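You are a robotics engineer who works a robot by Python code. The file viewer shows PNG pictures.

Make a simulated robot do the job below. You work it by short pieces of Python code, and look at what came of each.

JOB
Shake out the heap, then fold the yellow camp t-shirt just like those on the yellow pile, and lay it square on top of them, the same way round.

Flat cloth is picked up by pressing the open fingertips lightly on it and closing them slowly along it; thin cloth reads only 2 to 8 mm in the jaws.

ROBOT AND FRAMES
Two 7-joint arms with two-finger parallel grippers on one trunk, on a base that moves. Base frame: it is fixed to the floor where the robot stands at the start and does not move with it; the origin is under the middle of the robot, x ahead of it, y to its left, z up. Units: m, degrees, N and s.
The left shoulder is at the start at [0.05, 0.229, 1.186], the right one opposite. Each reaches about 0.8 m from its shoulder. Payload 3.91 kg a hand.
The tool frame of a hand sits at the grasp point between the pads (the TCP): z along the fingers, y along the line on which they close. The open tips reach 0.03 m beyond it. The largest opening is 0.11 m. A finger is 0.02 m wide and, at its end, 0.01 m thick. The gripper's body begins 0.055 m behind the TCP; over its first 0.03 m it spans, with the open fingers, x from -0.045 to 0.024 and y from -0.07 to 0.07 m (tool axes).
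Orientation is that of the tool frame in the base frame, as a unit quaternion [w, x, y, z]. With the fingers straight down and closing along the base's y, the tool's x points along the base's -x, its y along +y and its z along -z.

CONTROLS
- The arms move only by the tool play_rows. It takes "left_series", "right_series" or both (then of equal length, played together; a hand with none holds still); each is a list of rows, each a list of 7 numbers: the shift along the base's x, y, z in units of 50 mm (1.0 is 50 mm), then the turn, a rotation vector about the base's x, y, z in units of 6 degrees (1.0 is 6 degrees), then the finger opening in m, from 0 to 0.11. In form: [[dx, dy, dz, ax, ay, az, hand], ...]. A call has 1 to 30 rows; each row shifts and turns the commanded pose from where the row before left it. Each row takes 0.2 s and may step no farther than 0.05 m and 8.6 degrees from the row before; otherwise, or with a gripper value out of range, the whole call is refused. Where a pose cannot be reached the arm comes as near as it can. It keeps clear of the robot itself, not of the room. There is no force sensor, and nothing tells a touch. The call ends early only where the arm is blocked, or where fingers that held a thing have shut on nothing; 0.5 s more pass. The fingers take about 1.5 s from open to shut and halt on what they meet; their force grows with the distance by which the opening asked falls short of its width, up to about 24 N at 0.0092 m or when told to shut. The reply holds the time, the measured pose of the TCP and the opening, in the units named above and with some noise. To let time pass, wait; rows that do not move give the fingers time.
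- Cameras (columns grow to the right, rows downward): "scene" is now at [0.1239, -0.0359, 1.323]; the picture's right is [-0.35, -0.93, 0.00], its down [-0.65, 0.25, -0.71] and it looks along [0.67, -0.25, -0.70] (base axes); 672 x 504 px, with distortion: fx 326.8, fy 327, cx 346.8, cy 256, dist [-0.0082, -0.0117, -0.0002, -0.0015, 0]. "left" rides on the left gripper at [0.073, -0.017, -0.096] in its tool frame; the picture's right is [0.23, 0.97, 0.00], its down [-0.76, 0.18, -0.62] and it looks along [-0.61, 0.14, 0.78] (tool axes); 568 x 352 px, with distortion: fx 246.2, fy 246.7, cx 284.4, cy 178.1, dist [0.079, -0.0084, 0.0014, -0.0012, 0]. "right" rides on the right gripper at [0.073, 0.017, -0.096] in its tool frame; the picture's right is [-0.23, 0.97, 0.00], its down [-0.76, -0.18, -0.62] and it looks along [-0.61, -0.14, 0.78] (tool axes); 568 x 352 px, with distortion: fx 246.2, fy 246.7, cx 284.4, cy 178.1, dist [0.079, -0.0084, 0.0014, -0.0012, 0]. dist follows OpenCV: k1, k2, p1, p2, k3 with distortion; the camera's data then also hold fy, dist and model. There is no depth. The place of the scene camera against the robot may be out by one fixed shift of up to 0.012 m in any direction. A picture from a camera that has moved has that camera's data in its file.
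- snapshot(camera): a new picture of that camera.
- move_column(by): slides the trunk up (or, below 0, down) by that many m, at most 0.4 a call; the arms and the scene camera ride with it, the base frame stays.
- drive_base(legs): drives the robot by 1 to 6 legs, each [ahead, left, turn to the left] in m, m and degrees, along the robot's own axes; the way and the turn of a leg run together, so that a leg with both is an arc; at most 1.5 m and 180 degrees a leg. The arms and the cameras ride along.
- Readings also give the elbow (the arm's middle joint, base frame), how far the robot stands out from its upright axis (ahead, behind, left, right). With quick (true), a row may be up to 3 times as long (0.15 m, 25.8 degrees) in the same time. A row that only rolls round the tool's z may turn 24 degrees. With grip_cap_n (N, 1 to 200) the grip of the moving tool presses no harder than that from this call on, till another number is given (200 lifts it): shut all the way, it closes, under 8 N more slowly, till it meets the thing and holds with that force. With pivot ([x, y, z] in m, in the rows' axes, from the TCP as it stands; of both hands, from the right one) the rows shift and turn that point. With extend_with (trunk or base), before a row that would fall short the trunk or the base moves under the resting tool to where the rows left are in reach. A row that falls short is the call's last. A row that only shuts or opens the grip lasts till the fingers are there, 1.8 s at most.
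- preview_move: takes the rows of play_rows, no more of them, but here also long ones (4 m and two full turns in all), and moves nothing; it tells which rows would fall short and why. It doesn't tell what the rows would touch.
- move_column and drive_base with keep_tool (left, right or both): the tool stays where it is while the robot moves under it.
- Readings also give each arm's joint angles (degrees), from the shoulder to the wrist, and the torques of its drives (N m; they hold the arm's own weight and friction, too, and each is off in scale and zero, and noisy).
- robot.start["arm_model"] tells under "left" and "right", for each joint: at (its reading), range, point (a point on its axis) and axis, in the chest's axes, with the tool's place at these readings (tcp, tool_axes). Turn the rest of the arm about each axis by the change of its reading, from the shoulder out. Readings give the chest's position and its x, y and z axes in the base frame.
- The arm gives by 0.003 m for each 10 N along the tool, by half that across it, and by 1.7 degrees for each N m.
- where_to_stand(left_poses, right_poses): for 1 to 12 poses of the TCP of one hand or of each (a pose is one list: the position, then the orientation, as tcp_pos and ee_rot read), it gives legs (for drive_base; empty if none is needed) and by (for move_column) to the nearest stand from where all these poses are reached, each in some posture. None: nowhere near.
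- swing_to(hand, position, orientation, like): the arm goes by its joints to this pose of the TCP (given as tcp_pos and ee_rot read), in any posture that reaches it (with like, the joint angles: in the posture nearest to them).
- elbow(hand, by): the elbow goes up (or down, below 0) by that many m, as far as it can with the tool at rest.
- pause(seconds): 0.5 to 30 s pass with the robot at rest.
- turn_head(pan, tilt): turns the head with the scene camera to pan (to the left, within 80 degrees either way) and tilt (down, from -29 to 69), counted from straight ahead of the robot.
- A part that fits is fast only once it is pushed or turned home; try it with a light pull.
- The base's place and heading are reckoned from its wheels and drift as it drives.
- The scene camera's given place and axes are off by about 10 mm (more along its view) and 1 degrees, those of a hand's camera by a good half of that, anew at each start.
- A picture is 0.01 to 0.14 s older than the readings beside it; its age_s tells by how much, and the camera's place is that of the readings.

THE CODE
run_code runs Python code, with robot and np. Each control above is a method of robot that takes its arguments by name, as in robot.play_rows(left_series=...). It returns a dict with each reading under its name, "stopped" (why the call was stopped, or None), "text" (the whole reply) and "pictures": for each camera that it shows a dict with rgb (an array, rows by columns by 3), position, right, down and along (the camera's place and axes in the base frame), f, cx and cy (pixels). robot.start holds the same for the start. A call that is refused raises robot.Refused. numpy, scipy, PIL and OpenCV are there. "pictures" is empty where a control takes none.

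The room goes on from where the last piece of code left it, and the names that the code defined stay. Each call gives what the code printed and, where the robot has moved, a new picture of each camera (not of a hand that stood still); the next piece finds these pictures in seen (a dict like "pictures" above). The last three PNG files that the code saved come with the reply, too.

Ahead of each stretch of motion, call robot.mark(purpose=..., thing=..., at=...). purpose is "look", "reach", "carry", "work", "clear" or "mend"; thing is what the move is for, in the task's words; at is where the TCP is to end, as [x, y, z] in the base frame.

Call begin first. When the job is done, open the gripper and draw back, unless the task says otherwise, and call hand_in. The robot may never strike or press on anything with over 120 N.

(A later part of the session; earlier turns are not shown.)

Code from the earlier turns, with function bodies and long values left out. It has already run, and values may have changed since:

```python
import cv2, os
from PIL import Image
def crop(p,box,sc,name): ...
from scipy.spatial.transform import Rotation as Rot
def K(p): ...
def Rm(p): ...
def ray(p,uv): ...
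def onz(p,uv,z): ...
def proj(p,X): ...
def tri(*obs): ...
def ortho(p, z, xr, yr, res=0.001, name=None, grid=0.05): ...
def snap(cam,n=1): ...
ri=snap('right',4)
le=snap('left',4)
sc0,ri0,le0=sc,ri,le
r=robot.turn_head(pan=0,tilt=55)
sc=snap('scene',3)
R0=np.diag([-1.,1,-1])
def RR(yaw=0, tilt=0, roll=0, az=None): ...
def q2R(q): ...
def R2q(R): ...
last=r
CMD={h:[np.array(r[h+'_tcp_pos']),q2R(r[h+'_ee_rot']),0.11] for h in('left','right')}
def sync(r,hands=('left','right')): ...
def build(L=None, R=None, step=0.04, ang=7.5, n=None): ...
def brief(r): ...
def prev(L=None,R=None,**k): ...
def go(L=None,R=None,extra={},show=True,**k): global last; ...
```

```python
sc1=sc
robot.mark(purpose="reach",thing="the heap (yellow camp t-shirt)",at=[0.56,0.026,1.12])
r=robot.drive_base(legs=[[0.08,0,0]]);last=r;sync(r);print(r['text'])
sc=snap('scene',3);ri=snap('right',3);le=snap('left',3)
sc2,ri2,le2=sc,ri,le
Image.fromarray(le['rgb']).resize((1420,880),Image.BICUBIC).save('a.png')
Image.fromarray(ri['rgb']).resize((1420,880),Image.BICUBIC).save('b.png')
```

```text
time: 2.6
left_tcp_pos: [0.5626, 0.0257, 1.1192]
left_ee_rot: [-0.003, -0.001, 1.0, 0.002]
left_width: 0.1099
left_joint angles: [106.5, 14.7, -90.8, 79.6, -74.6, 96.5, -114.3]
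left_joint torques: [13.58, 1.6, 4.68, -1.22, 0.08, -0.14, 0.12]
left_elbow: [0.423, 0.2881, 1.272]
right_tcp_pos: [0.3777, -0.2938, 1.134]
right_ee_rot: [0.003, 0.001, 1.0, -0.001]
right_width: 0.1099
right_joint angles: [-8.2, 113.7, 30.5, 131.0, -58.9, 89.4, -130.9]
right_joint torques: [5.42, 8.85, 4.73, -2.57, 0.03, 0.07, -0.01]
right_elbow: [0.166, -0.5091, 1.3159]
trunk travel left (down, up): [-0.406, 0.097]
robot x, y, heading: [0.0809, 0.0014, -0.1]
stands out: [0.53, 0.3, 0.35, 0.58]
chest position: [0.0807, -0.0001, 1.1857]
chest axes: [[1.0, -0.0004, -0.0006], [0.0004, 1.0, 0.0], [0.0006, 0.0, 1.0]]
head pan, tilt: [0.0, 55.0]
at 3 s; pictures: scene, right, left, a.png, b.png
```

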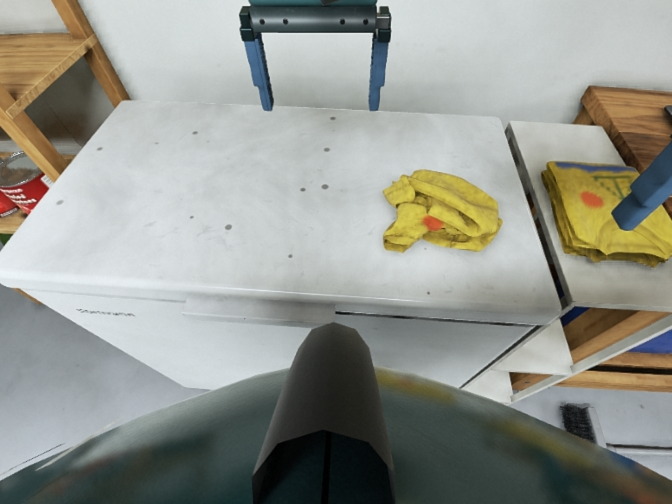

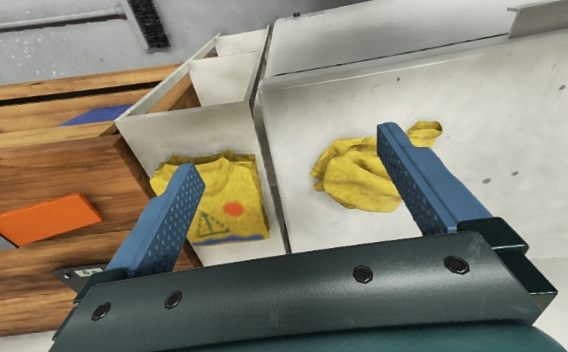

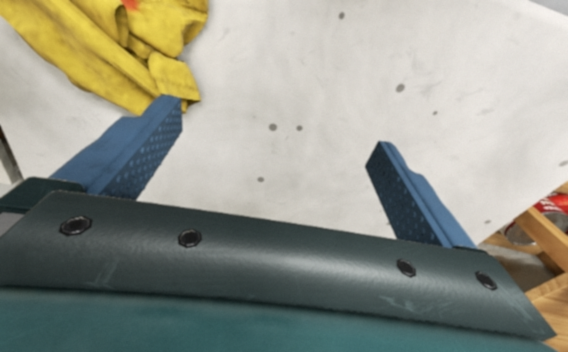

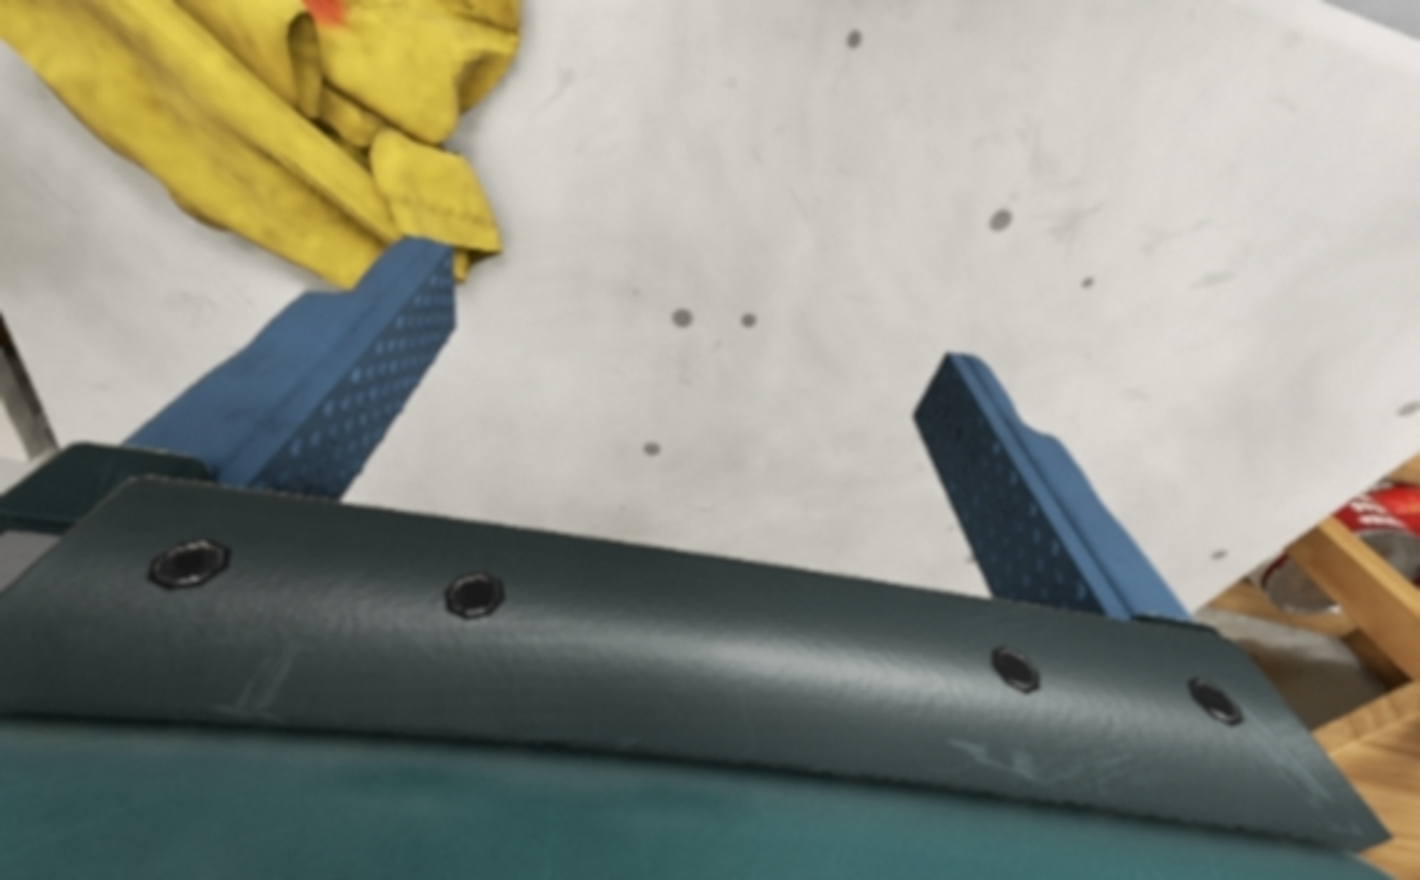

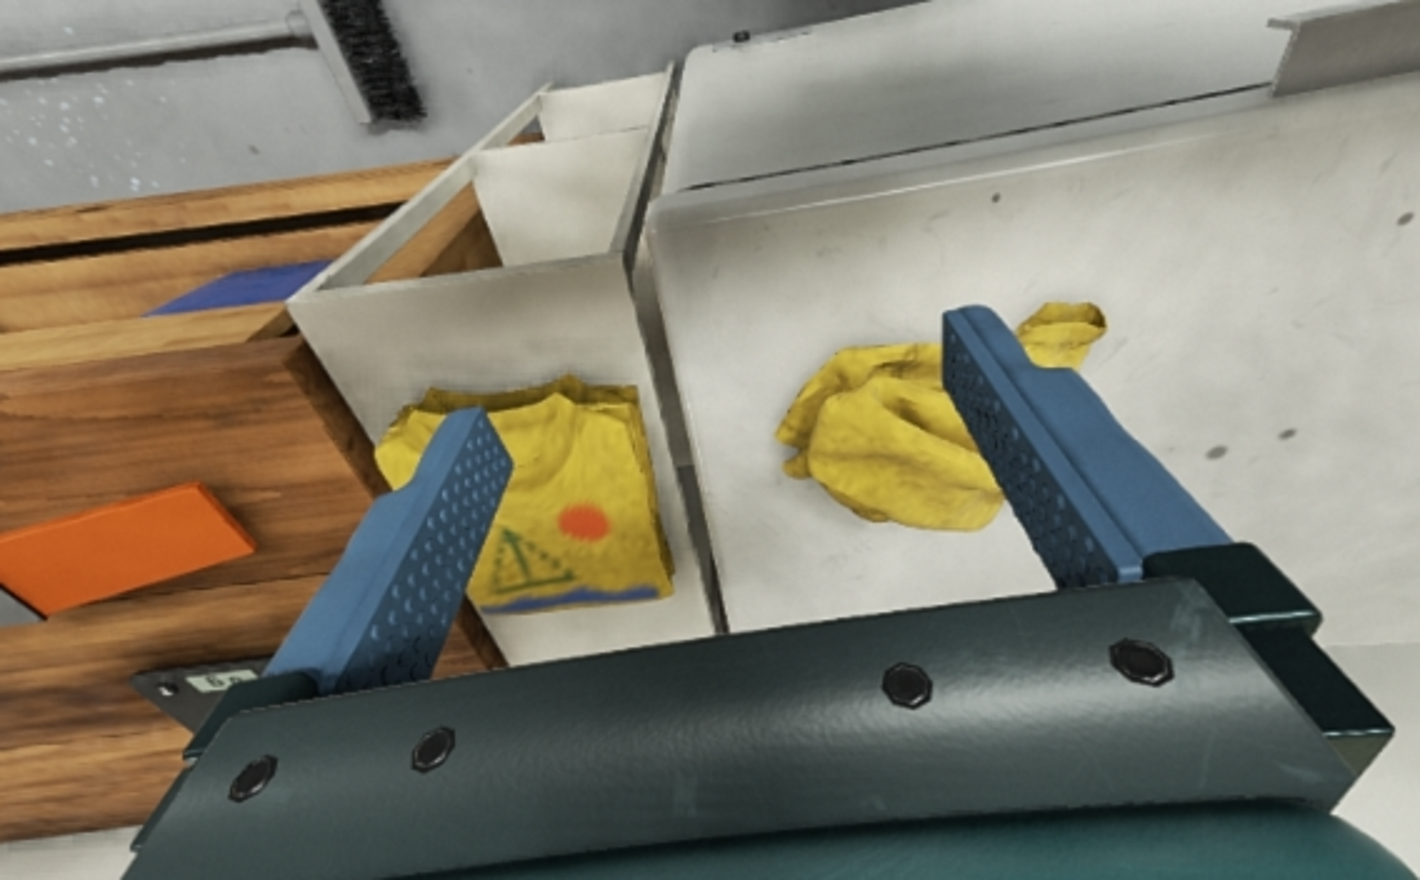

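```python
from scipy.optimize import least_squares
def refine(p,uv,w=6):
    g=cv2.GaussianBlur(p['rgb'].astype(np.float32).mean(2),(0,0),0.8)
    u,v=int(round(uv[0])),int(round(uv[1]))
    if u<w+4 or v<w+4 or u>g.shape[1]-w-5 or v>g.shape[0]-w-5: return None
    a=g[v-w:v+w+1,u-w:u+w+1];j,i=np.unravel_index(a.argmin(),a.shape);u+=i-w;v+=j-w
    k=5
    if u<k or v<k or u>g.shape[1]-k-1 or v>g.shape[0]-k-1: return None
    a=g[v-k:v+k+1,u-k:u+k+1];b=np.r_[a[0],a[-1],a[:,0],a[:,-1]];bg=np.median(b)
    if b.std()>6 or bg-a.min()<15 or bg<130: return None
    wt=np.clip(bg-a-0.3*(bg-a.min()),0,None);Y,X=np.mgrid[-k:k+1,-k:k+1]
    return np.array([u+(wt*X).sum()/wt.sum(),v+(wt*Y).sum()/wt.sum()])
spx=[(326,187),(303,189),(327,150),(333,118),(228,227),(192,217),(291,256),(428,293),(195,133),(100,149),(60,202)]
SP=onz(sc2,spx,0.865)
views=[('scene',sc0),('scene',sc1),('scene',sc2),('left',le0),('left',le2),('right',ri0),('right',ri2)]
def collect(views,SP,corr=None,w=7):
    O=[]
    for vi,(c,p) in enumerate(views):
        pp=corr(c,p) if corr else p
        for si,X in enumerate(SP):
            if (X-pp['position'])@pp['along']<0.03: continue
            uv=refine(p,proj(pp,X)[0],w)
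            if uv is not None: O.append((vi,si,uv))
    return O
O=collect(views,SP)
for vi in range(len(views)): print(vi,[(si,(uv-proj(views[vi][1],SP[si])[0]).round(1).tolist()) for v,si,uv in O if v==vi])
def app(p,e):
    q=dict(p);M=Rm(p);q['position']=p['position']+M@e[3:];M=M@Rot.from_rotvec(e[:3]).as_matrix();q['right'],q['down'],q['along']=M.T;return q
CI={'scene':0,'left':1,'right':2}
def BA(views,O,SP,extra=[]):
    def res(x):
        E=x[:18].reshape(3,6);z=x[18];XY=x[19:].reshape(-1,2);rr=[]
        V=[app(p,E[CI[c]]) for c,p in views]
        for vi,si,uv in O: rr+=list((proj(V[vi],[*XY[si],z])[0]-uv)/0.7)
        for c,p,X,uv,s in extra: rr+=list((proj(app(p,E[CI[c]]),X)[0]-uv)/s)
        for i,s in enumerate((1,0.6,0.6)): rr+=list(E[i,:3]/np.radians(0.7*s))+list(E[i,3:]/(0.007*s))
        rr+=list(((XY-SP[:,:2])/0.5).ravel())
        return np.array(rr)
    s=least_squares(res,np.r_[np.zeros(18),0.865,SP[:,:2].ravel()],loss='soft_l1',x_scale=0.01)
    C=np.linalg.inv(s.jac.T@s.jac)
    E=s.x[:18].reshape(3,6);print('z',s.x[18],'+-',np.sqrt(C[18,18]),'rms',np.sqrt(np.mean(s.fun[:2*len(O)]**2))*0.7);print(np.c_[np.degrees(E[:,:3]),E[:,3:]*1000].round(2))
    return E,s.x[18],np.c_[s.x[19:].reshape(-1,2),np.full(len(SP),s.x[18])]
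E,ZT,SP2=BA(views,O,SP)
```

```text
0 [(0, [-1.1, -0.1]), (1, [-0.2, 0.7]), (2, [-0.6, -0.6]), (3, [-0.5, 0.0]), (4, [0.6, 0.6]), (5, [-0.2, 0.9]), (6, [-0.5, 0.6]), (7, [0.9, -0.4]), (8, [-0.2, 0.2])]
1 [(0, [-2.0, -0.4]), (1, [-1.2, 0.3]), (2, [-1.1, -0.9]), (3, [-1.0, -0.1]), (4, [-0.8, 0.1]), (5, [-1.6, -0.1]), (6, [-1.7, 0.1]), (7, [-0.2, 0.3]), (8, [-1.1, -0.7]), (9, [-1.6, -0.7]), (10, [-1.6, 0.1])]
2 [(0, [-1.5, -0.6]), (1, [-0.6, 0.3]), (2, [-0.7, -0.7]), (3, [-0.6, -0.0]), (4, [0.0, -0.2]), (5, [-0.7, -0.2]), (6, [-1.1, -0.3]), (7, [0.1, -0.3]), (8, [-0.3, -0.6]), (9, [-0.7, -0.6]), (10, [-0.5, 0.0])]
3 [(0, [-3.6, -5.6]), (1, [-4.8, -6.8]), (6, [-6.0, -3.5])]
4 [(0, [-4.5, -4.1]), (1, [-6.0, -5.8]), (2, [-4.9, -6.0])]
5 []
6 []
z 0.8449938475478102 +- 0.00591084042151761 rms 0.06589369924436073
[[-0.67  0.67  0.29  1.45  1.56  6.88]
 [-0.17  0.01  0.01  0.36  1.93 -0.66]
 [-0.   -0.   -0.   -0.   -0.   -0.  ]]
at 3 s; pictures: none, as the robot has not moved
```

```python
def corr(c,p): return app(p,E[CI[c]])
O=collect(views,SP2,corr,5)
O=[o for o in O if o[0]<5]
for si,uv in [(0,(1216/2.5,452/2.5)),(1,(1288/2.5,433/2.5)),(7,(996/2.5,198/2.5)),(6,(1405/2.5,218/2.5))]:
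    u=refine(ri2,uv,3);print(si,u,proj(ri2,SP2[si]));
    if u is not None:O.append((6,si,u))
E,ZT,SP2=BA(views,O,SP2)
O=collect(views,SP2,corr,3)
E,ZT,SP2=BA(views,O,SP2)
for vi in range(len(views)): print(vi,[(si,(uv-proj(corr(*views[vi]),SP2[si])[0]).round(1).tolist()) for v,si,uv in O if v==vi])
def tips(r,h):
    p=np.array(r[h+'_tcp_pos']);R=q2R(r[h+'_ee_rot']);w=r[h+'_width']/2
    return p+R.apply([[sx*0.01,sy*(w+d),0.03] for sy in(-1,1) for d in(0,0.01) for sx in(-1,1)])
def show(p,box,s,name,pts=()):
    im=np.array(Image.fromarray(p['rgb']).crop(box).resize((int((box[2]-box[0])*s),int((box[3]-box[1])*s)),Image.BICUBIC))
    for X in pts:
        u,v=proj(p,X)[0];cv2.circle(im,(int((u-box[0]+.5)*s),int((v-box[1]+.5)*s)),3,(255,0,0),-1)
    Image.fromarray(im).save(name)
show(corr('scene',sc2),(230,60,400,130),7,'a.png',tips(last,'left'))
show(corr('left',le2),(120,70,440,200),4,'b.png',tips(last,'left'))
show(corr('right',ri2),(140,100,440,220),4,'c.png',tips(last,'right'))
```

```text
0 [486.31404274 180.55365735] [[492.36356485 170.8362024 ]]
1 [514.53973333 173.18995469] [[521.86148173 162.99007381]]
7 [397.90012931  78.71542657] [[403.88028805  63.23170366]]
6 None [[573.79223286  71.57418733]]
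z 0.8438667784528804 +- 0.004572005676404854 rms 0.08121762974003884
[[-8.30e-01  6.90e-01  2.40e-01  1.35e+00 -2.00e+00  6.54e+00]
 [-4.10e-01  1.00e-02  1.60e-01 -5.40e-01  2.37e+00  1.59e+00]
 [ 4.20e-01  2.90e-01 -5.00e-02  1.28e+00 -1.23e+01 -4.88e+00]]
z 0.8437465842955256 +- 0.004544389183233702 rms 0.08198254589825169
[[ -0.82   0.68   0.23   1.37  -1.85   6.6 ]
 [ -0.42   0.02   0.15  -0.48   2.34   1.64]
 [  0.62   0.27  -0.03   0.96 -10.62  -5.74]]
0 [(0, [0.2, 0.1]), (1, [0.0, 0.1]), (2, [0.0, -0.0]), (3, [0.0, 0.0]), (4, [-0.0, 0.0]), (5, [0.1, -0.0]), (6, [0.1, 0.1]), (7, [0.0, 0.1]), (8, [-0.0, -0.0])]
1 [(0, [-0.2, 0.1]), (1, [-0.1, -0.1]), (2, [-0.1, -0.1]), (3, [-0.1, 0.0]), (4, [-0.0, -0.0]), (5, [0.0, -0.1]), (6, [-0.1, -0.1]), (7, [-0.1, -0.1]), (8, [-0.1, 0.1]), (9, [-0.1, -0.0]), (10, [-0.1, 0.0])]
2 [(0, [0.1, -0.0]), (1, [0.1, -0.0]), (2, [-0.0, 0.0]), (3, [0.0, -0.1]), (4, [0.0, 0.0]), (5, [0.1, -0.0]), (6, [-0.0, 0.0]), (7, [0.1, 0.2]), (8, [0.1, -0.0]), (9, [0.1, -0.1]), (10, [0.0, -0.1])]
3 [(0, [-0.1, 0.0]), (1, [-0.0, 0.1]), (2, [0.0, -0.0]), (6, [-0.1, 0.2]), (10, [-0.0, -0.1])]
4 [(0, [0.0, 0.0]), (1, [-0.0, -0.1]), (2, [-0.1, -0.1]), (5, [0.1, -0.0]), (6, [0.1, -0.1]), (9, [-0.0, -0.1])]
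5 [(1, [0.1, -0.0]), (6, [-0.1, -0.1])]
6 [(0, [0.1, 0.0]), (1, [-0.1, 0.0]), (7, [0.0, 0.2])]
at 3 s; pictures: a.png, b.png, c.png
```

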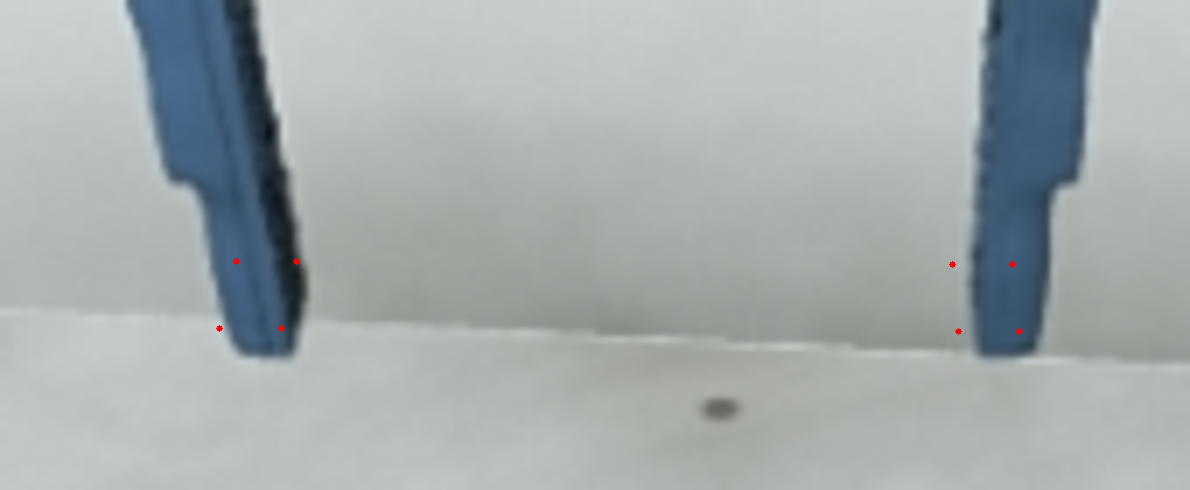

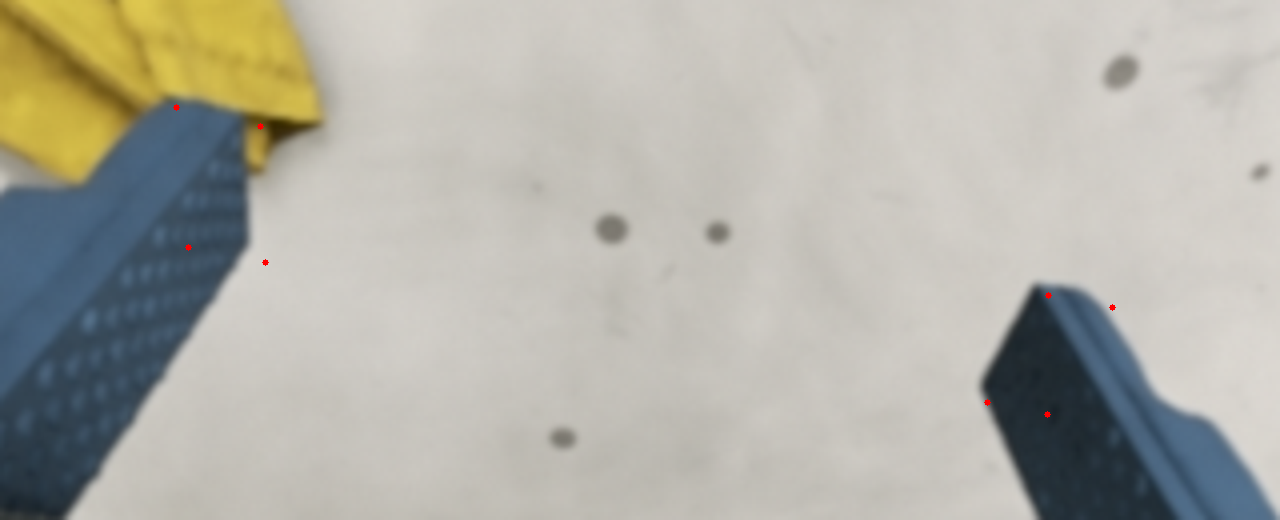

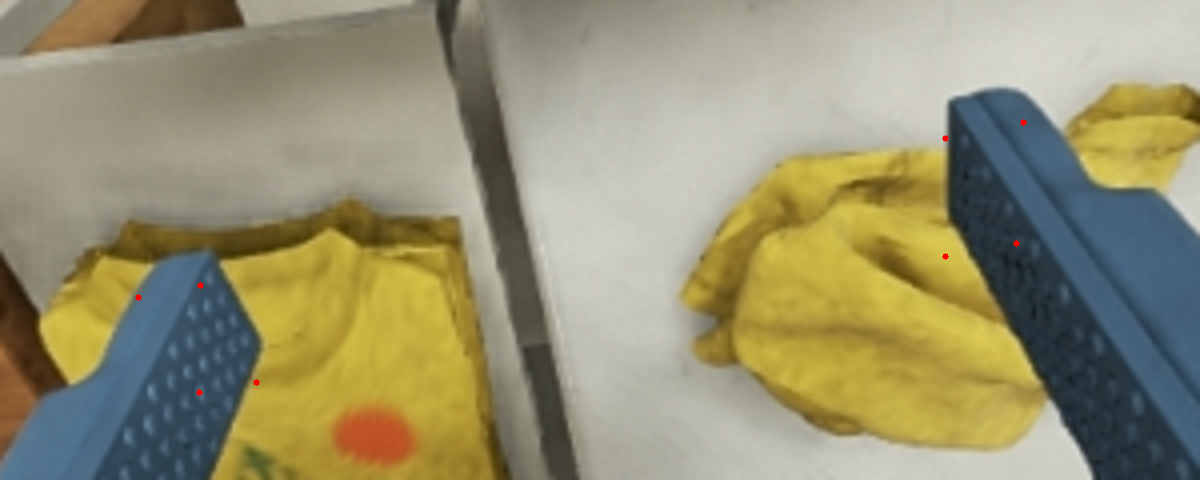

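```python
TL=tips(last,'left');TR=tips(last,'right')
EX=[('left',le2,TL[1],np.array([120+243/4,70+113/4])-.5,1),('left',le2,TL[0],np.array([120+248/4,70+243/4])-.5,1),
('left',le2,TL[5],np.array([120+1037/4,70+284/4])-.5,1),('left',le2,TL[4],np.array([120+980/4,70+386/4])-.5,1),
('right',ri2,TR[1],np.array([140+210/4,100+250/4])-.5,1),('right',ri2,TR[0],np.array([140+261/4,100+347/4])-.5,1),
('right',ri2,TR[5],np.array([140+949/4,100+101/4])-.5,1),('right',ri2,TR[4],np.array([140+949/4,100+216/4])-.5,1),
('scene',sc2,TL[5],np.array([230+296/7,60+355/7])-.5,3),('scene',sc2,TL[1],np.array([230+977/7,60+355/7])-.5,3)]
E,ZT,SP2=BA(views,O,SP2,EX)
for c,p,X,uv,s in EX: print(c,(proj(corr(c,p),X)[0]-uv).round(1))
ortho(corr('scene',sc2),ZT,(0.35,1.05),(-0.75,0.7),0.0012,'a.png')
```

```text
z 0.8441885947638846 +- 0.001988469652818747 rms 0.10481464838262207
[[-0.9   0.65  0.17 -0.26 -5.02  4.73]
 [-0.64  0.05  0.12  1.23  3.77  2.32]
 [ 1.07  0.44 -0.14 -0.28 -3.84 -6.62]]
left [ 0.1 -1. ]
left [0.4 1.1]
left [ 0.2 -0.8]
left [-0.6  1. ]
right [-0.4 -0.3]
right [0.6 0.2]
right [-0.  -0.5]
right [-0.2  1. ]
scene [ 0.  -0.9]
scene [-1.  -0.4]
at 3 s; pictures: a.png
```

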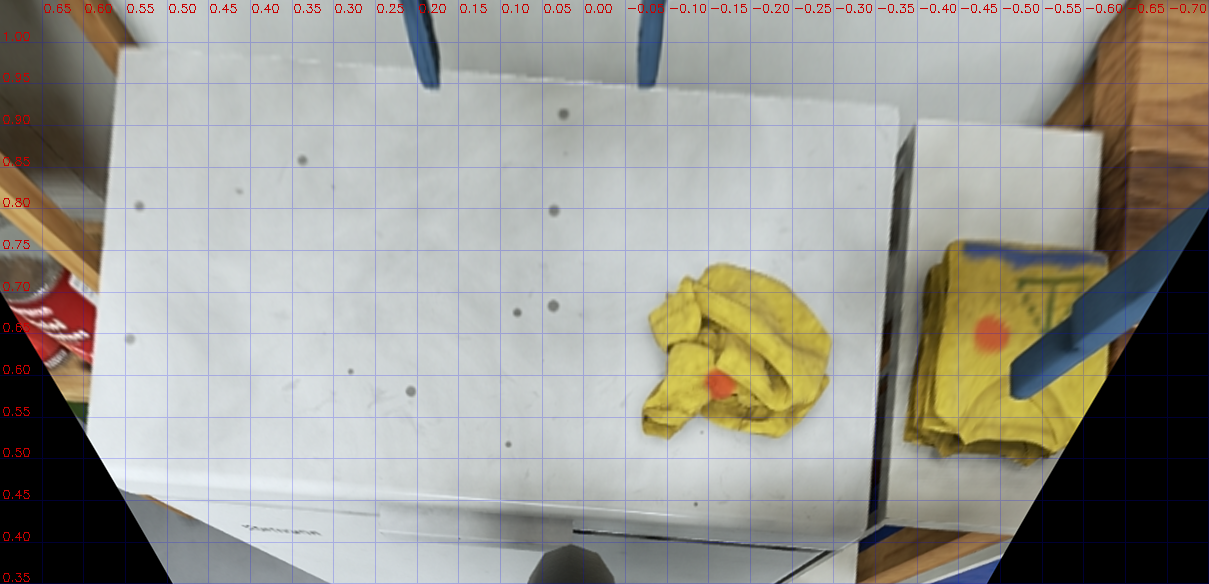

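```python
def S_(c,n=3): return corr(c,snap(c,n))
def big(p,name,s=2.5,rot=False):
    im=Image.fromarray(p['rgb']);im=im.resize((int(im.width*s),int(im.height*s)),Image.BICUBIC)
    im.save(name)
robot.mark(purpose="reach",thing="the heap (yellow camp t-shirt)",at=[0.54,-0.10,1.0])
prev(L=[((0.54,-0.10,1.0),RR(0),0.11)])
r=go(L=[((0.54,-0.10,1.0),RR(0),0.11)])
le3r=snap('left',4);le3=corr('left',le3r);sc3=S_('scene')
show(le3,(60,0,420,240),4,'a.png')
ortho(le3,0.88,(0.45,0.78),(-0.33,0.05),0.00035,'b.png')
```

```text
every row is in reach
t 4.1 stopped None
left [0.5397, -0.1, 0.9999] err [-0.3  0.  -0.1] rot err 0.3 w 0.1099 q [95.4, -5.2, -96.7, 69.1, -82.5, 85.3, -106.2] tq [12.68, 2.03, 4.33, -0.31, 0.0, -0.26, 0.18] elb [0.4361, 0.1811, 1.2119]
right [0.3776, -0.2937, 1.1343] err [-0.1  0.1  0.3] rot err 0.1 w 0.1099 q [-8.2, 113.7, 30.5, 131.0, -58.9, 89.4, -130.9] tq [5.48, 8.59, 4.71, -2.41, -0.01, 0.08, -0.04] elb [0.167, -0.5089, 1.316]
base [0.0813, 0.0014, -0.1] chest [0.0805, 0.0, 1.1857] out [0.5, 0.3, 0.3, 0.58]
at 4 s; pictures: scene, left, a.png, b.png
```

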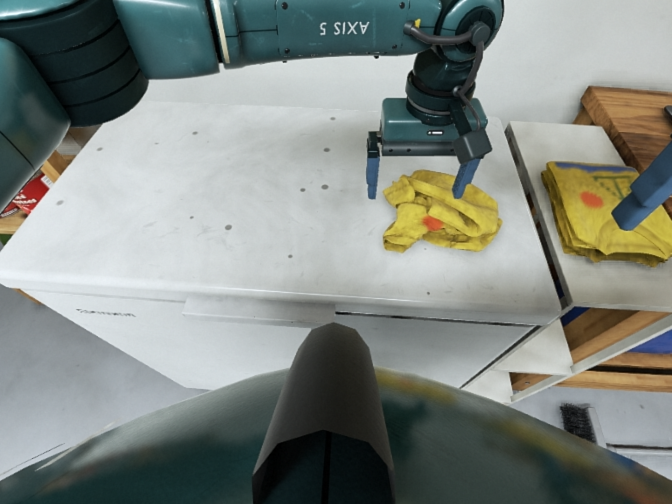

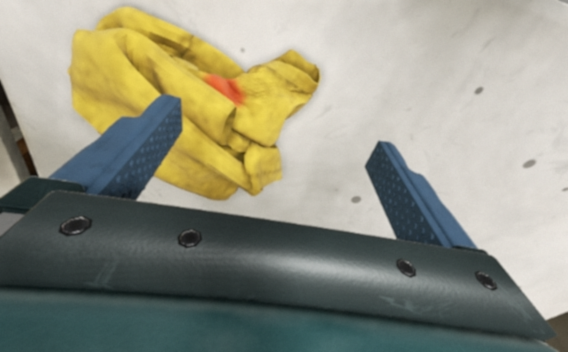

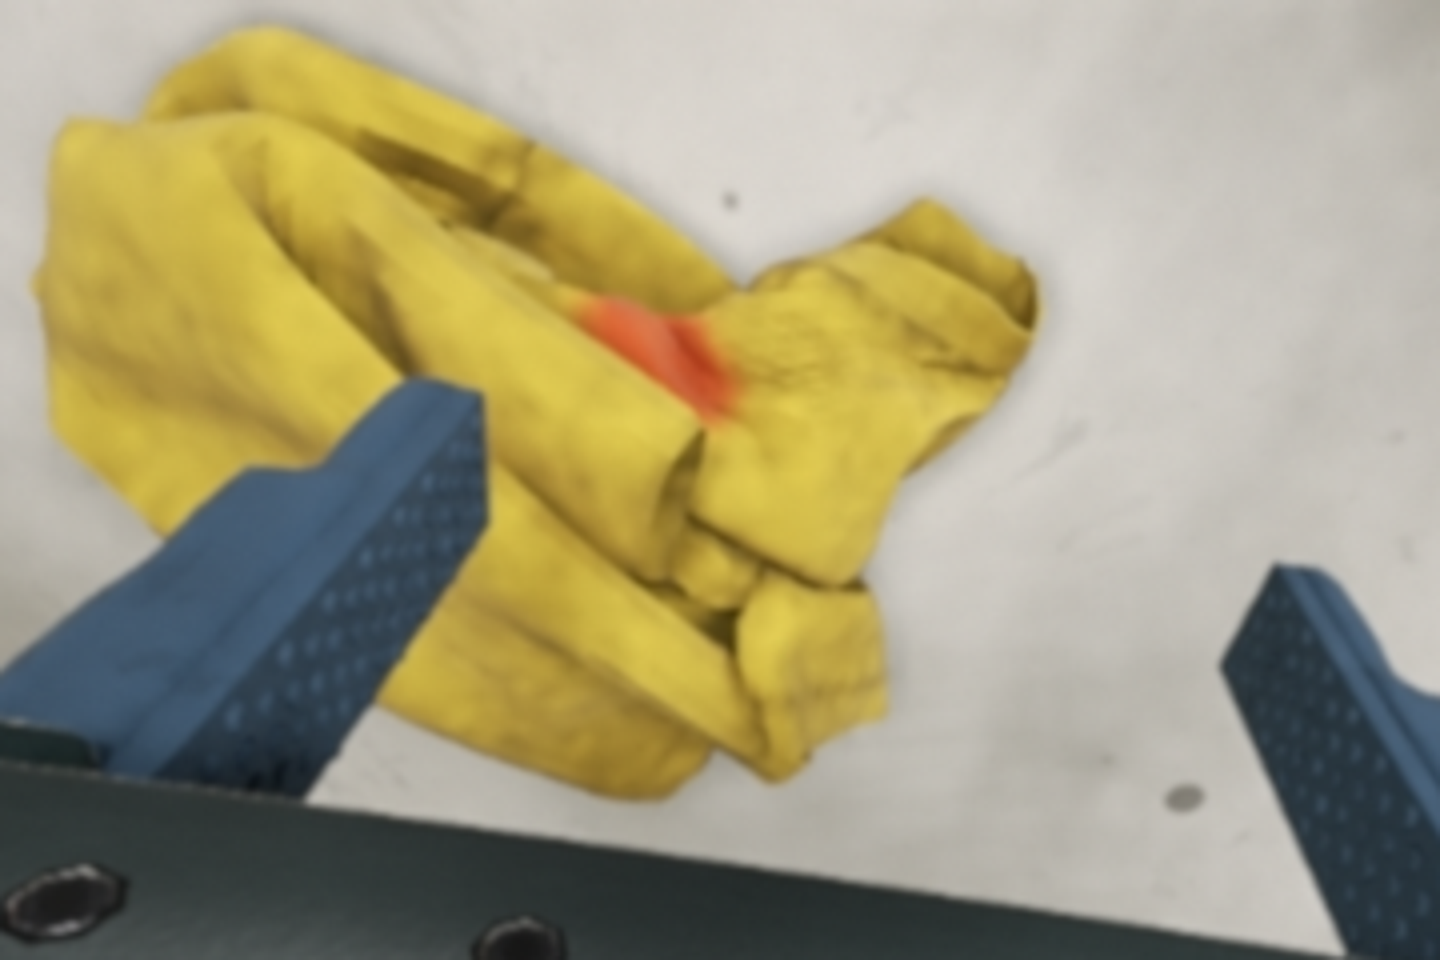

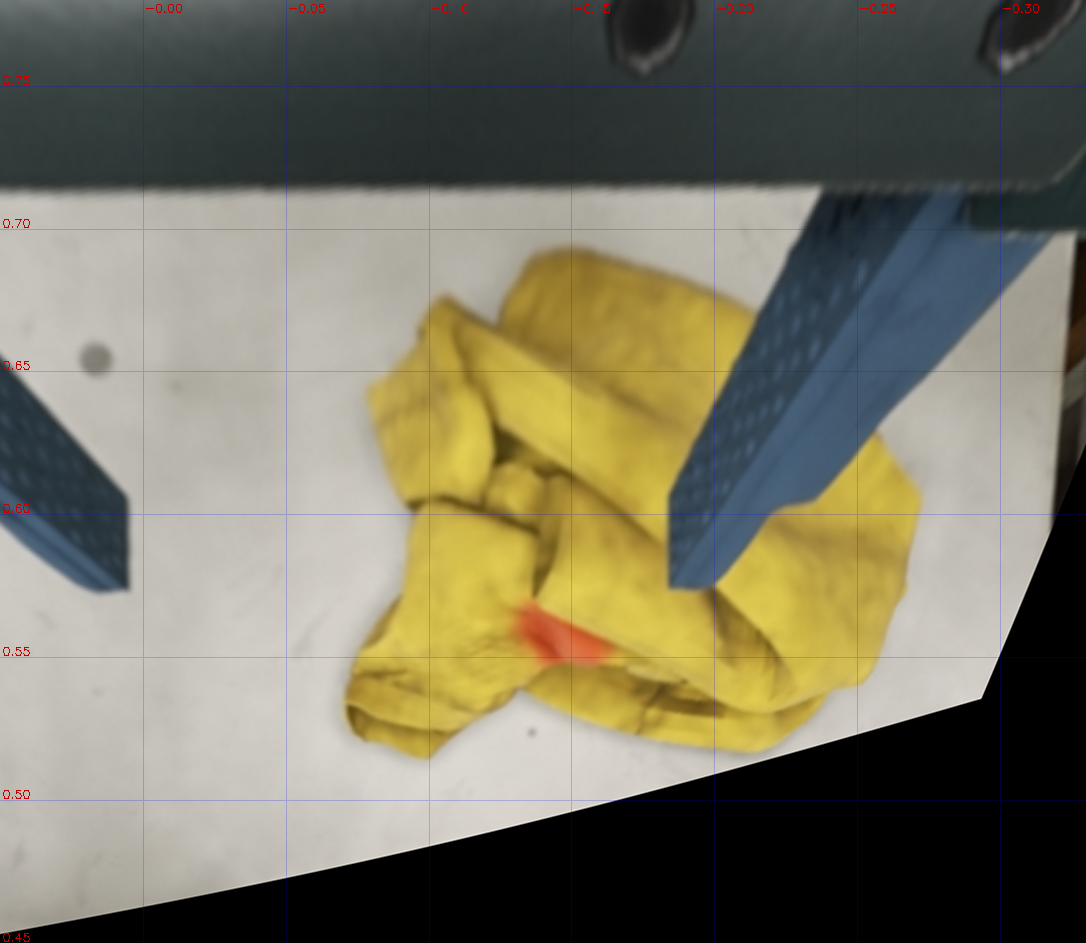

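```python
def avg(cam,n):
    ps=[robot.snapshot(camera=cam)['pictures'][cam] for i in range(n)]
    p=dict(ps[-1]);p['f32']=np.mean([q['rgb'] for q in ps],0).astype(np.float32);p['rgb']=p['f32'].round().astype(np.uint8);return corr(cam,p)
def enh(p,box,s,name,sig=1.3,amt=2.0,pts=(),gain=1.6):
    f=p.get('f32',p['rgb'].astype(np.float32))
    g=f+amt*(f-cv2.GaussianBlur(f,(0,0),sig))
    l=g[...,:2].mean(2,keepdims=True);m=cv2.GaussianBlur(l,(0,0),8)[...,None]
    g=g*np.clip(1+(gain-1)*(l-m)/np.maximum(m,1),0.2,2)
    g=np.clip(g,0,255).astype(np.uint8);q=dict(p);q['rgb']=g
    if name: show(q,box,s,name,pts)
    return q
le3=avg('left',10);sc3=avg('scene',8)
enh(le3,(170,35,340,210),6,'a.png')
enh(sc3,(375,160,510,260),9,'b.png',sig=0.9,amt=1.0)
enh(corr('left',le2),(100,0,230,125),8,'c.png')
```

```text
at 4 s; pictures: a.png, b.png, c.png
```

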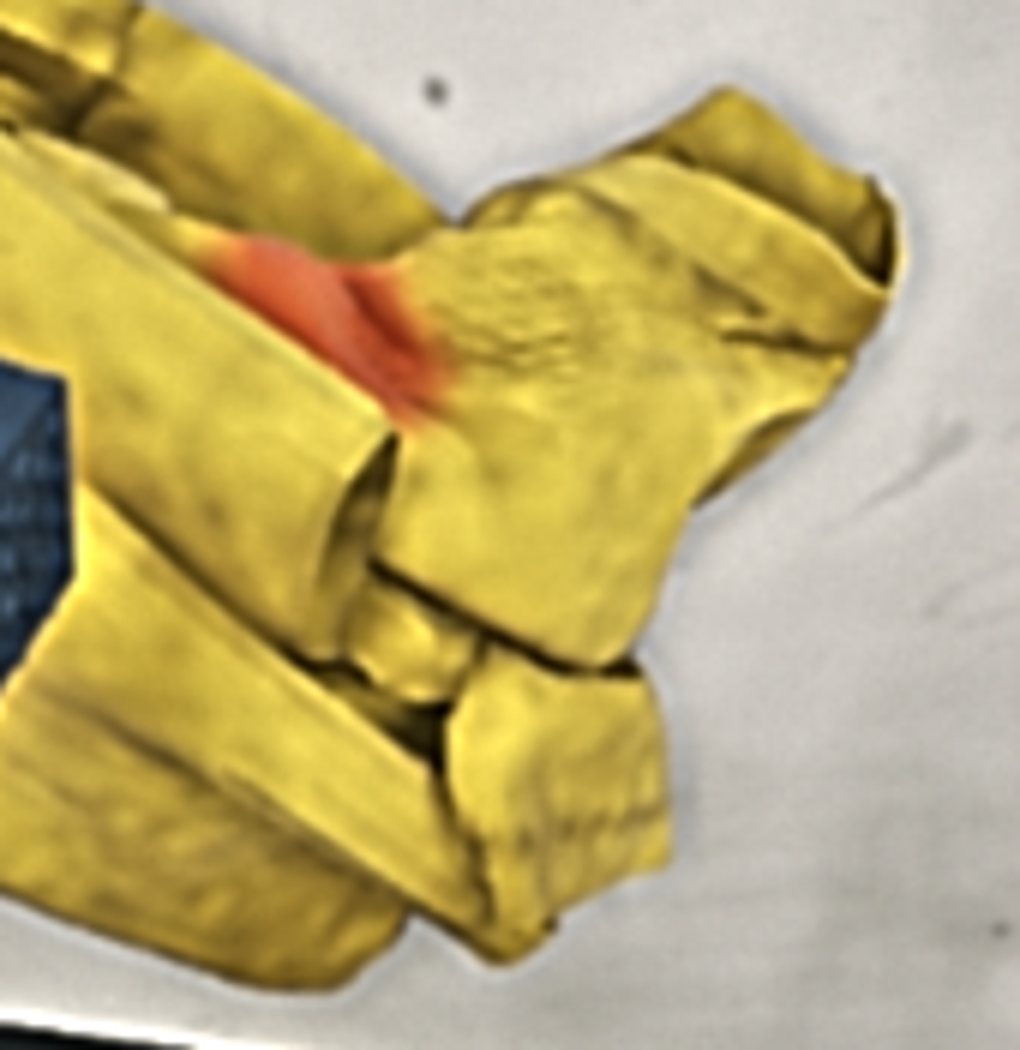

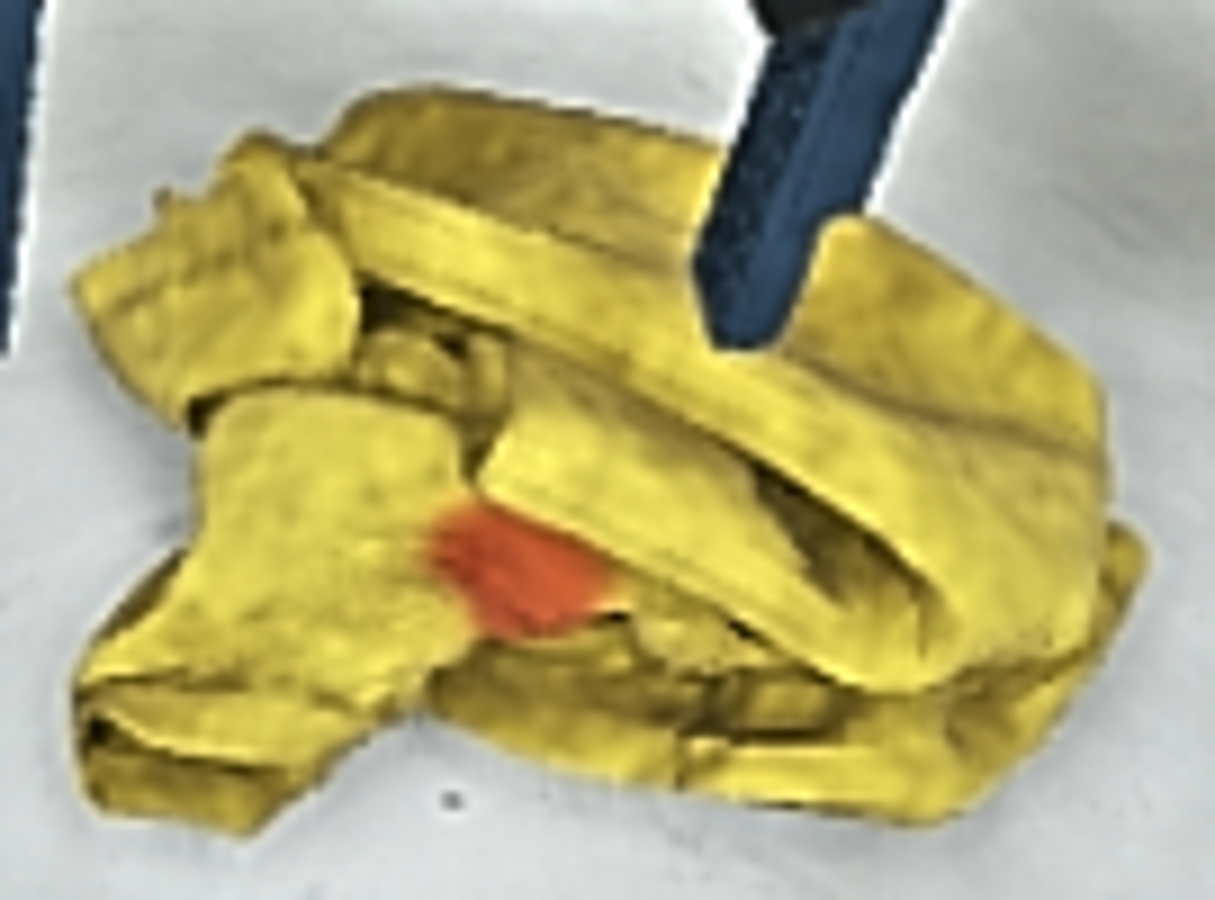

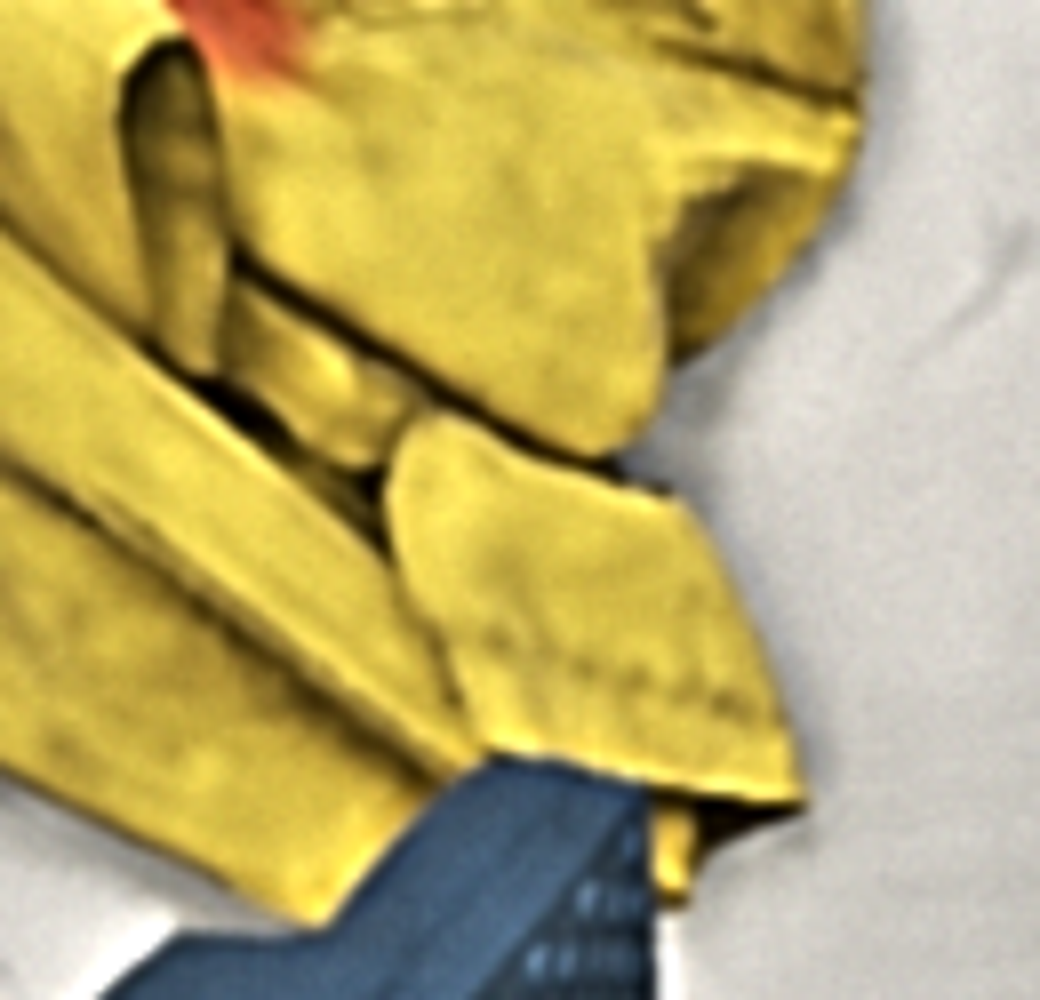

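```python
def cp(box,s,x,y): return (box[0]+x/s-.5,box[1]+y/s-.5)
A=lambda x,y:(le3,cp((170,35),6,x,y));B=lambda x,y:(sc3,cp((375,160),9,x,y));C=lambda x,y:(corr('left',le2),cp((100,0),8,x,y))
print('collar fold',tri(A(888,290),B(80,712)))
print('collar seam/shoulder',tri(A(850,355),B(80,682),C(858,105)))
print('collar tip',tri(A(728,88),B(250,835)))
print('ridge corner',tri(A(600,668),B(225,402),C(595,455)))
print('pocket mid',tri(A(722,455),B(165,600),C(655,215)))
print('sleeve corner',tri(A(670,862),B(72,282),C(803,803)))
print('hem corner',tri(A(392,428),B(478,490),C(180,40)))
print('sun',tri(A(335,325),B(515,570)))
print('lower lip',onz(*C(760,275),ZT+0.005),onz(*C(675,365),ZT+0.005),onz(*C(845,165),ZT+0.01))
```

```text
collar fold (array([ 0.5383, -0.068 ,  0.8642]), [0.0002, 0.0002])
collar seam/shoulder (array([ 0.5513, -0.069 ,  0.8564]), [0.0005, 0.0009, 0.0011])
collar tip (array([ 0.5194, -0.0986,  0.8521]), [0.0016, 0.0016])
ridge corner (array([ 0.6006, -0.0993,  0.8829]), [0.0014, 0.0009, 0.0006])
pocket mid (array([ 0.5678, -0.0889,  0.8664]), [0.0026, 0.0041, 0.0055])
sleeve corner (array([ 0.658 , -0.0751,  0.8591]), [0.0013, 0.0013, 0.0001])
hem corner (array([ 0.5572, -0.136 ,  0.9064]), [0.0016, 0.0014, 0.0005])
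sun (array([ 0.5532, -0.1464,  0.888 ]), [0.001, 0.001])
lower lip [ 0.57786091 -0.08409755  0.84918859] [ 0.59399483 -0.09744319  0.84918859] [ 0.5590927  -0.07024714  0.85418859]
at 4 s; pictures: none, as the robot has not moved
```

```python
G=np.array([0.580,-0.098,0.878])
robot.mark(purpose="reach",thing="shoulder of the yellow camp t-shirt",at=G.tolist())
prev(L=[((G[0],G[1],0.935),RR(-35),0.046),(G,None,None)])
r=go(L=[((G[0],G[1],0.935),RR(-35),0.046)])
le4=avg('left',5);sc4=avg('scene',3)
T=tips(r,'left');T2=T.copy();T2[:,2]=0.85
enh(le4,(120,20,460,260),4,'a.png',pts=T2,amt=1.2,gain=1.2)
views+= [('left',le3r),('left',snap('left',2))]
```

```text
every row is in reach
t 5.6 stopped None
left [0.5795, -0.0982, 0.9351] err [-0.5 -0.2  0.1] rot err 0.1 w 0.0456 q [87.7, -9.0, -99.6, 55.3, -86.5, 81.1, -150.6] tq [14.52, 0.72, 4.12, 0.14, 0.16, -0.09, 0.12] elb [0.433, 0.161, 1.17]
right [0.3775, -0.2937, 1.1343] err [-0.2  0.1  0.3] rot err 0.1 w 0.1099 q [-8.2, 113.7, 30.5, 131.0, -58.9, 89.4, -130.9] tq [5.24, 9.1, 4.83, -2.56, -0.01, 0.04, -0.03] elb [0.167, -0.5089, 1.316]
base [0.0812, 0.0014, -0.1] chest [0.0804, 0.0, 1.1857] out [0.55, 0.3, 0.3, 0.58]
at 6 s; pictures: scene, left, a.png
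```

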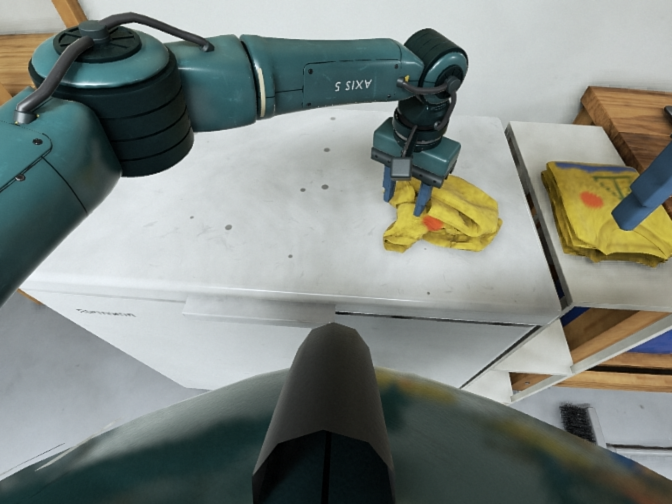

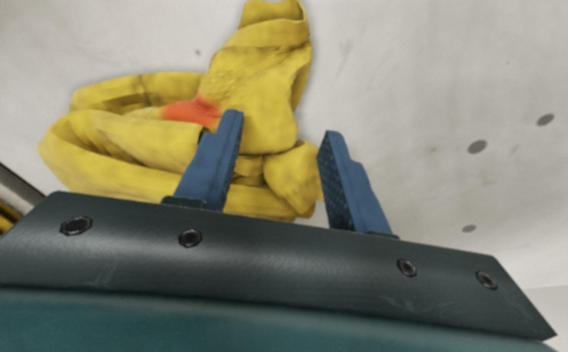

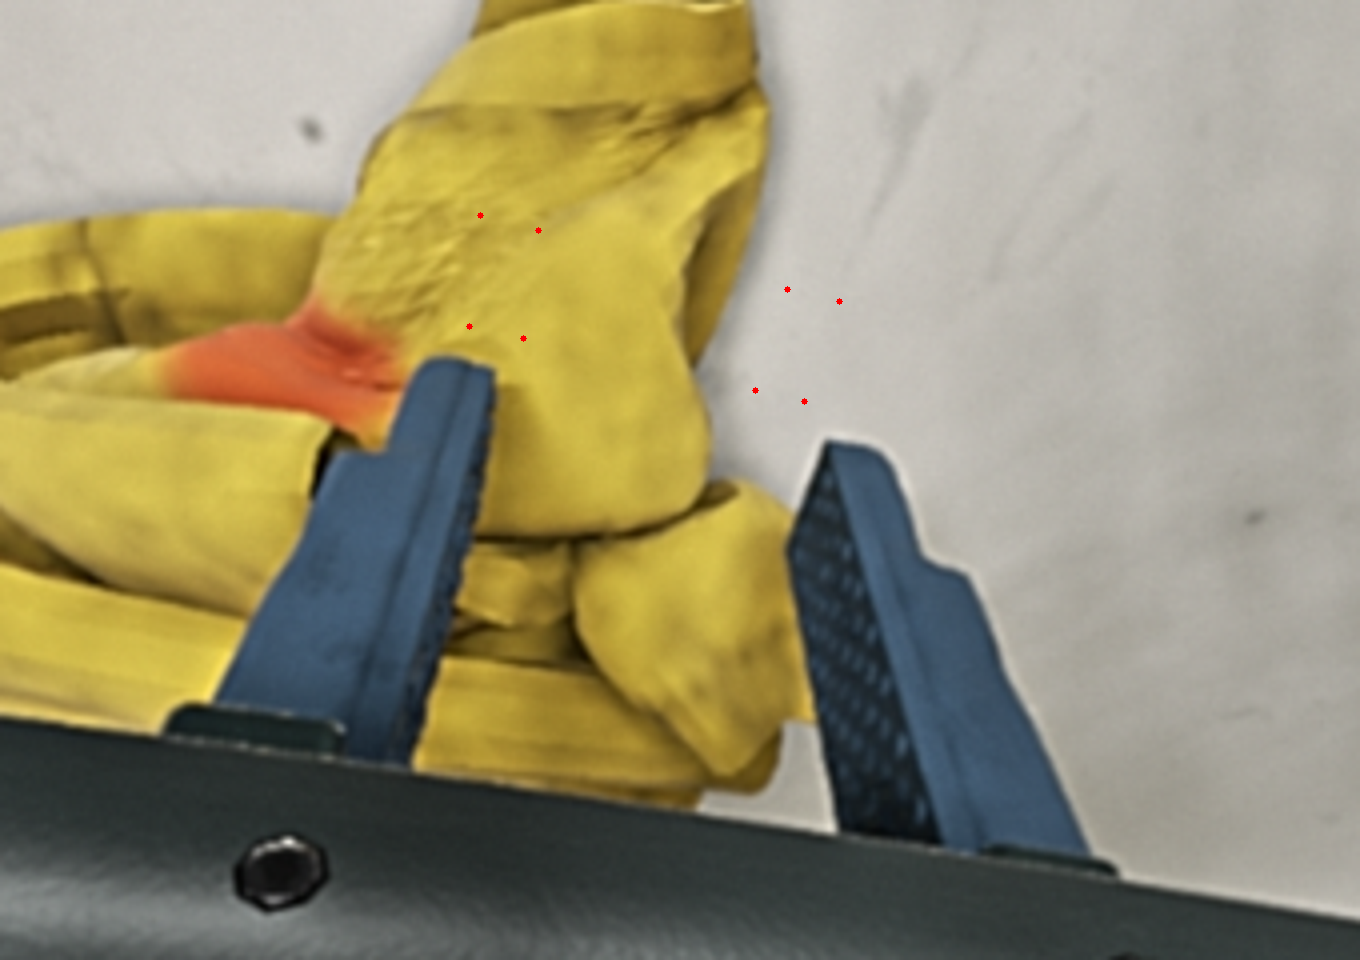

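```python
O=collect(views,SP2,corr,3)
E,ZT,SP2=BA(views,O,SP2,EX)
for vi in range(7,len(views)): print(vi,[(si,(uv-proj(corr(*views[vi]),SP2[si])[0]).round(1).tolist()) for v,si,uv in O if v==vi])
G=np.array([0.583,-0.096,ZT+0.033])
robot.mark(purpose="reach",thing="shoulder of the yellow camp t-shirt",at=G.tolist())
r=go(L=[((G[0],G[1],G[2]+0.015),None,None),(G,None,None)],step=[0.025,0.008])
```

```text
z 0.8441882887477756 +- 0.0019884757047388484 rms 0.10482356554266675
[[-0.9   0.65  0.17 -0.25 -5.02  4.73]
 [-0.64  0.05  0.12  1.23  3.77  2.32]
 [ 1.07  0.44 -0.14 -0.28 -3.84 -6.62]]
7 []
8 []
t 6.7 stopped None
left [0.5831, -0.0958, 0.8862] err [0.1 0.2 9. ] rot err 0.8 w 0.0451 q [82.3, -10.3, -101.9, 50.7, -88.7, 76.6, -153.4] tq [5.3, -0.5, -0.56, 0.84, -0.2, -0.25, 0.24] elb [0.4288, 0.1541, 1.1423]
right [0.3762, -0.2934, 1.1346] err [-1.5  0.4  0.6] rot err 0.2 w 0.1099 q [-8.3, 113.7, 30.5, 131.1, -59.0, 89.4, -130.8] tq [4.8, 8.55, 4.51, -2.3, -0.07, 0.02, -0.01] elb [0.167, -0.5089, 1.316]
base [0.0812, 0.0015, -0.1] chest [0.0791, 0.0006, 1.1863] out [0.55, 0.3, 0.3, 0.58]
at 7 s; pictures: scene, left
```

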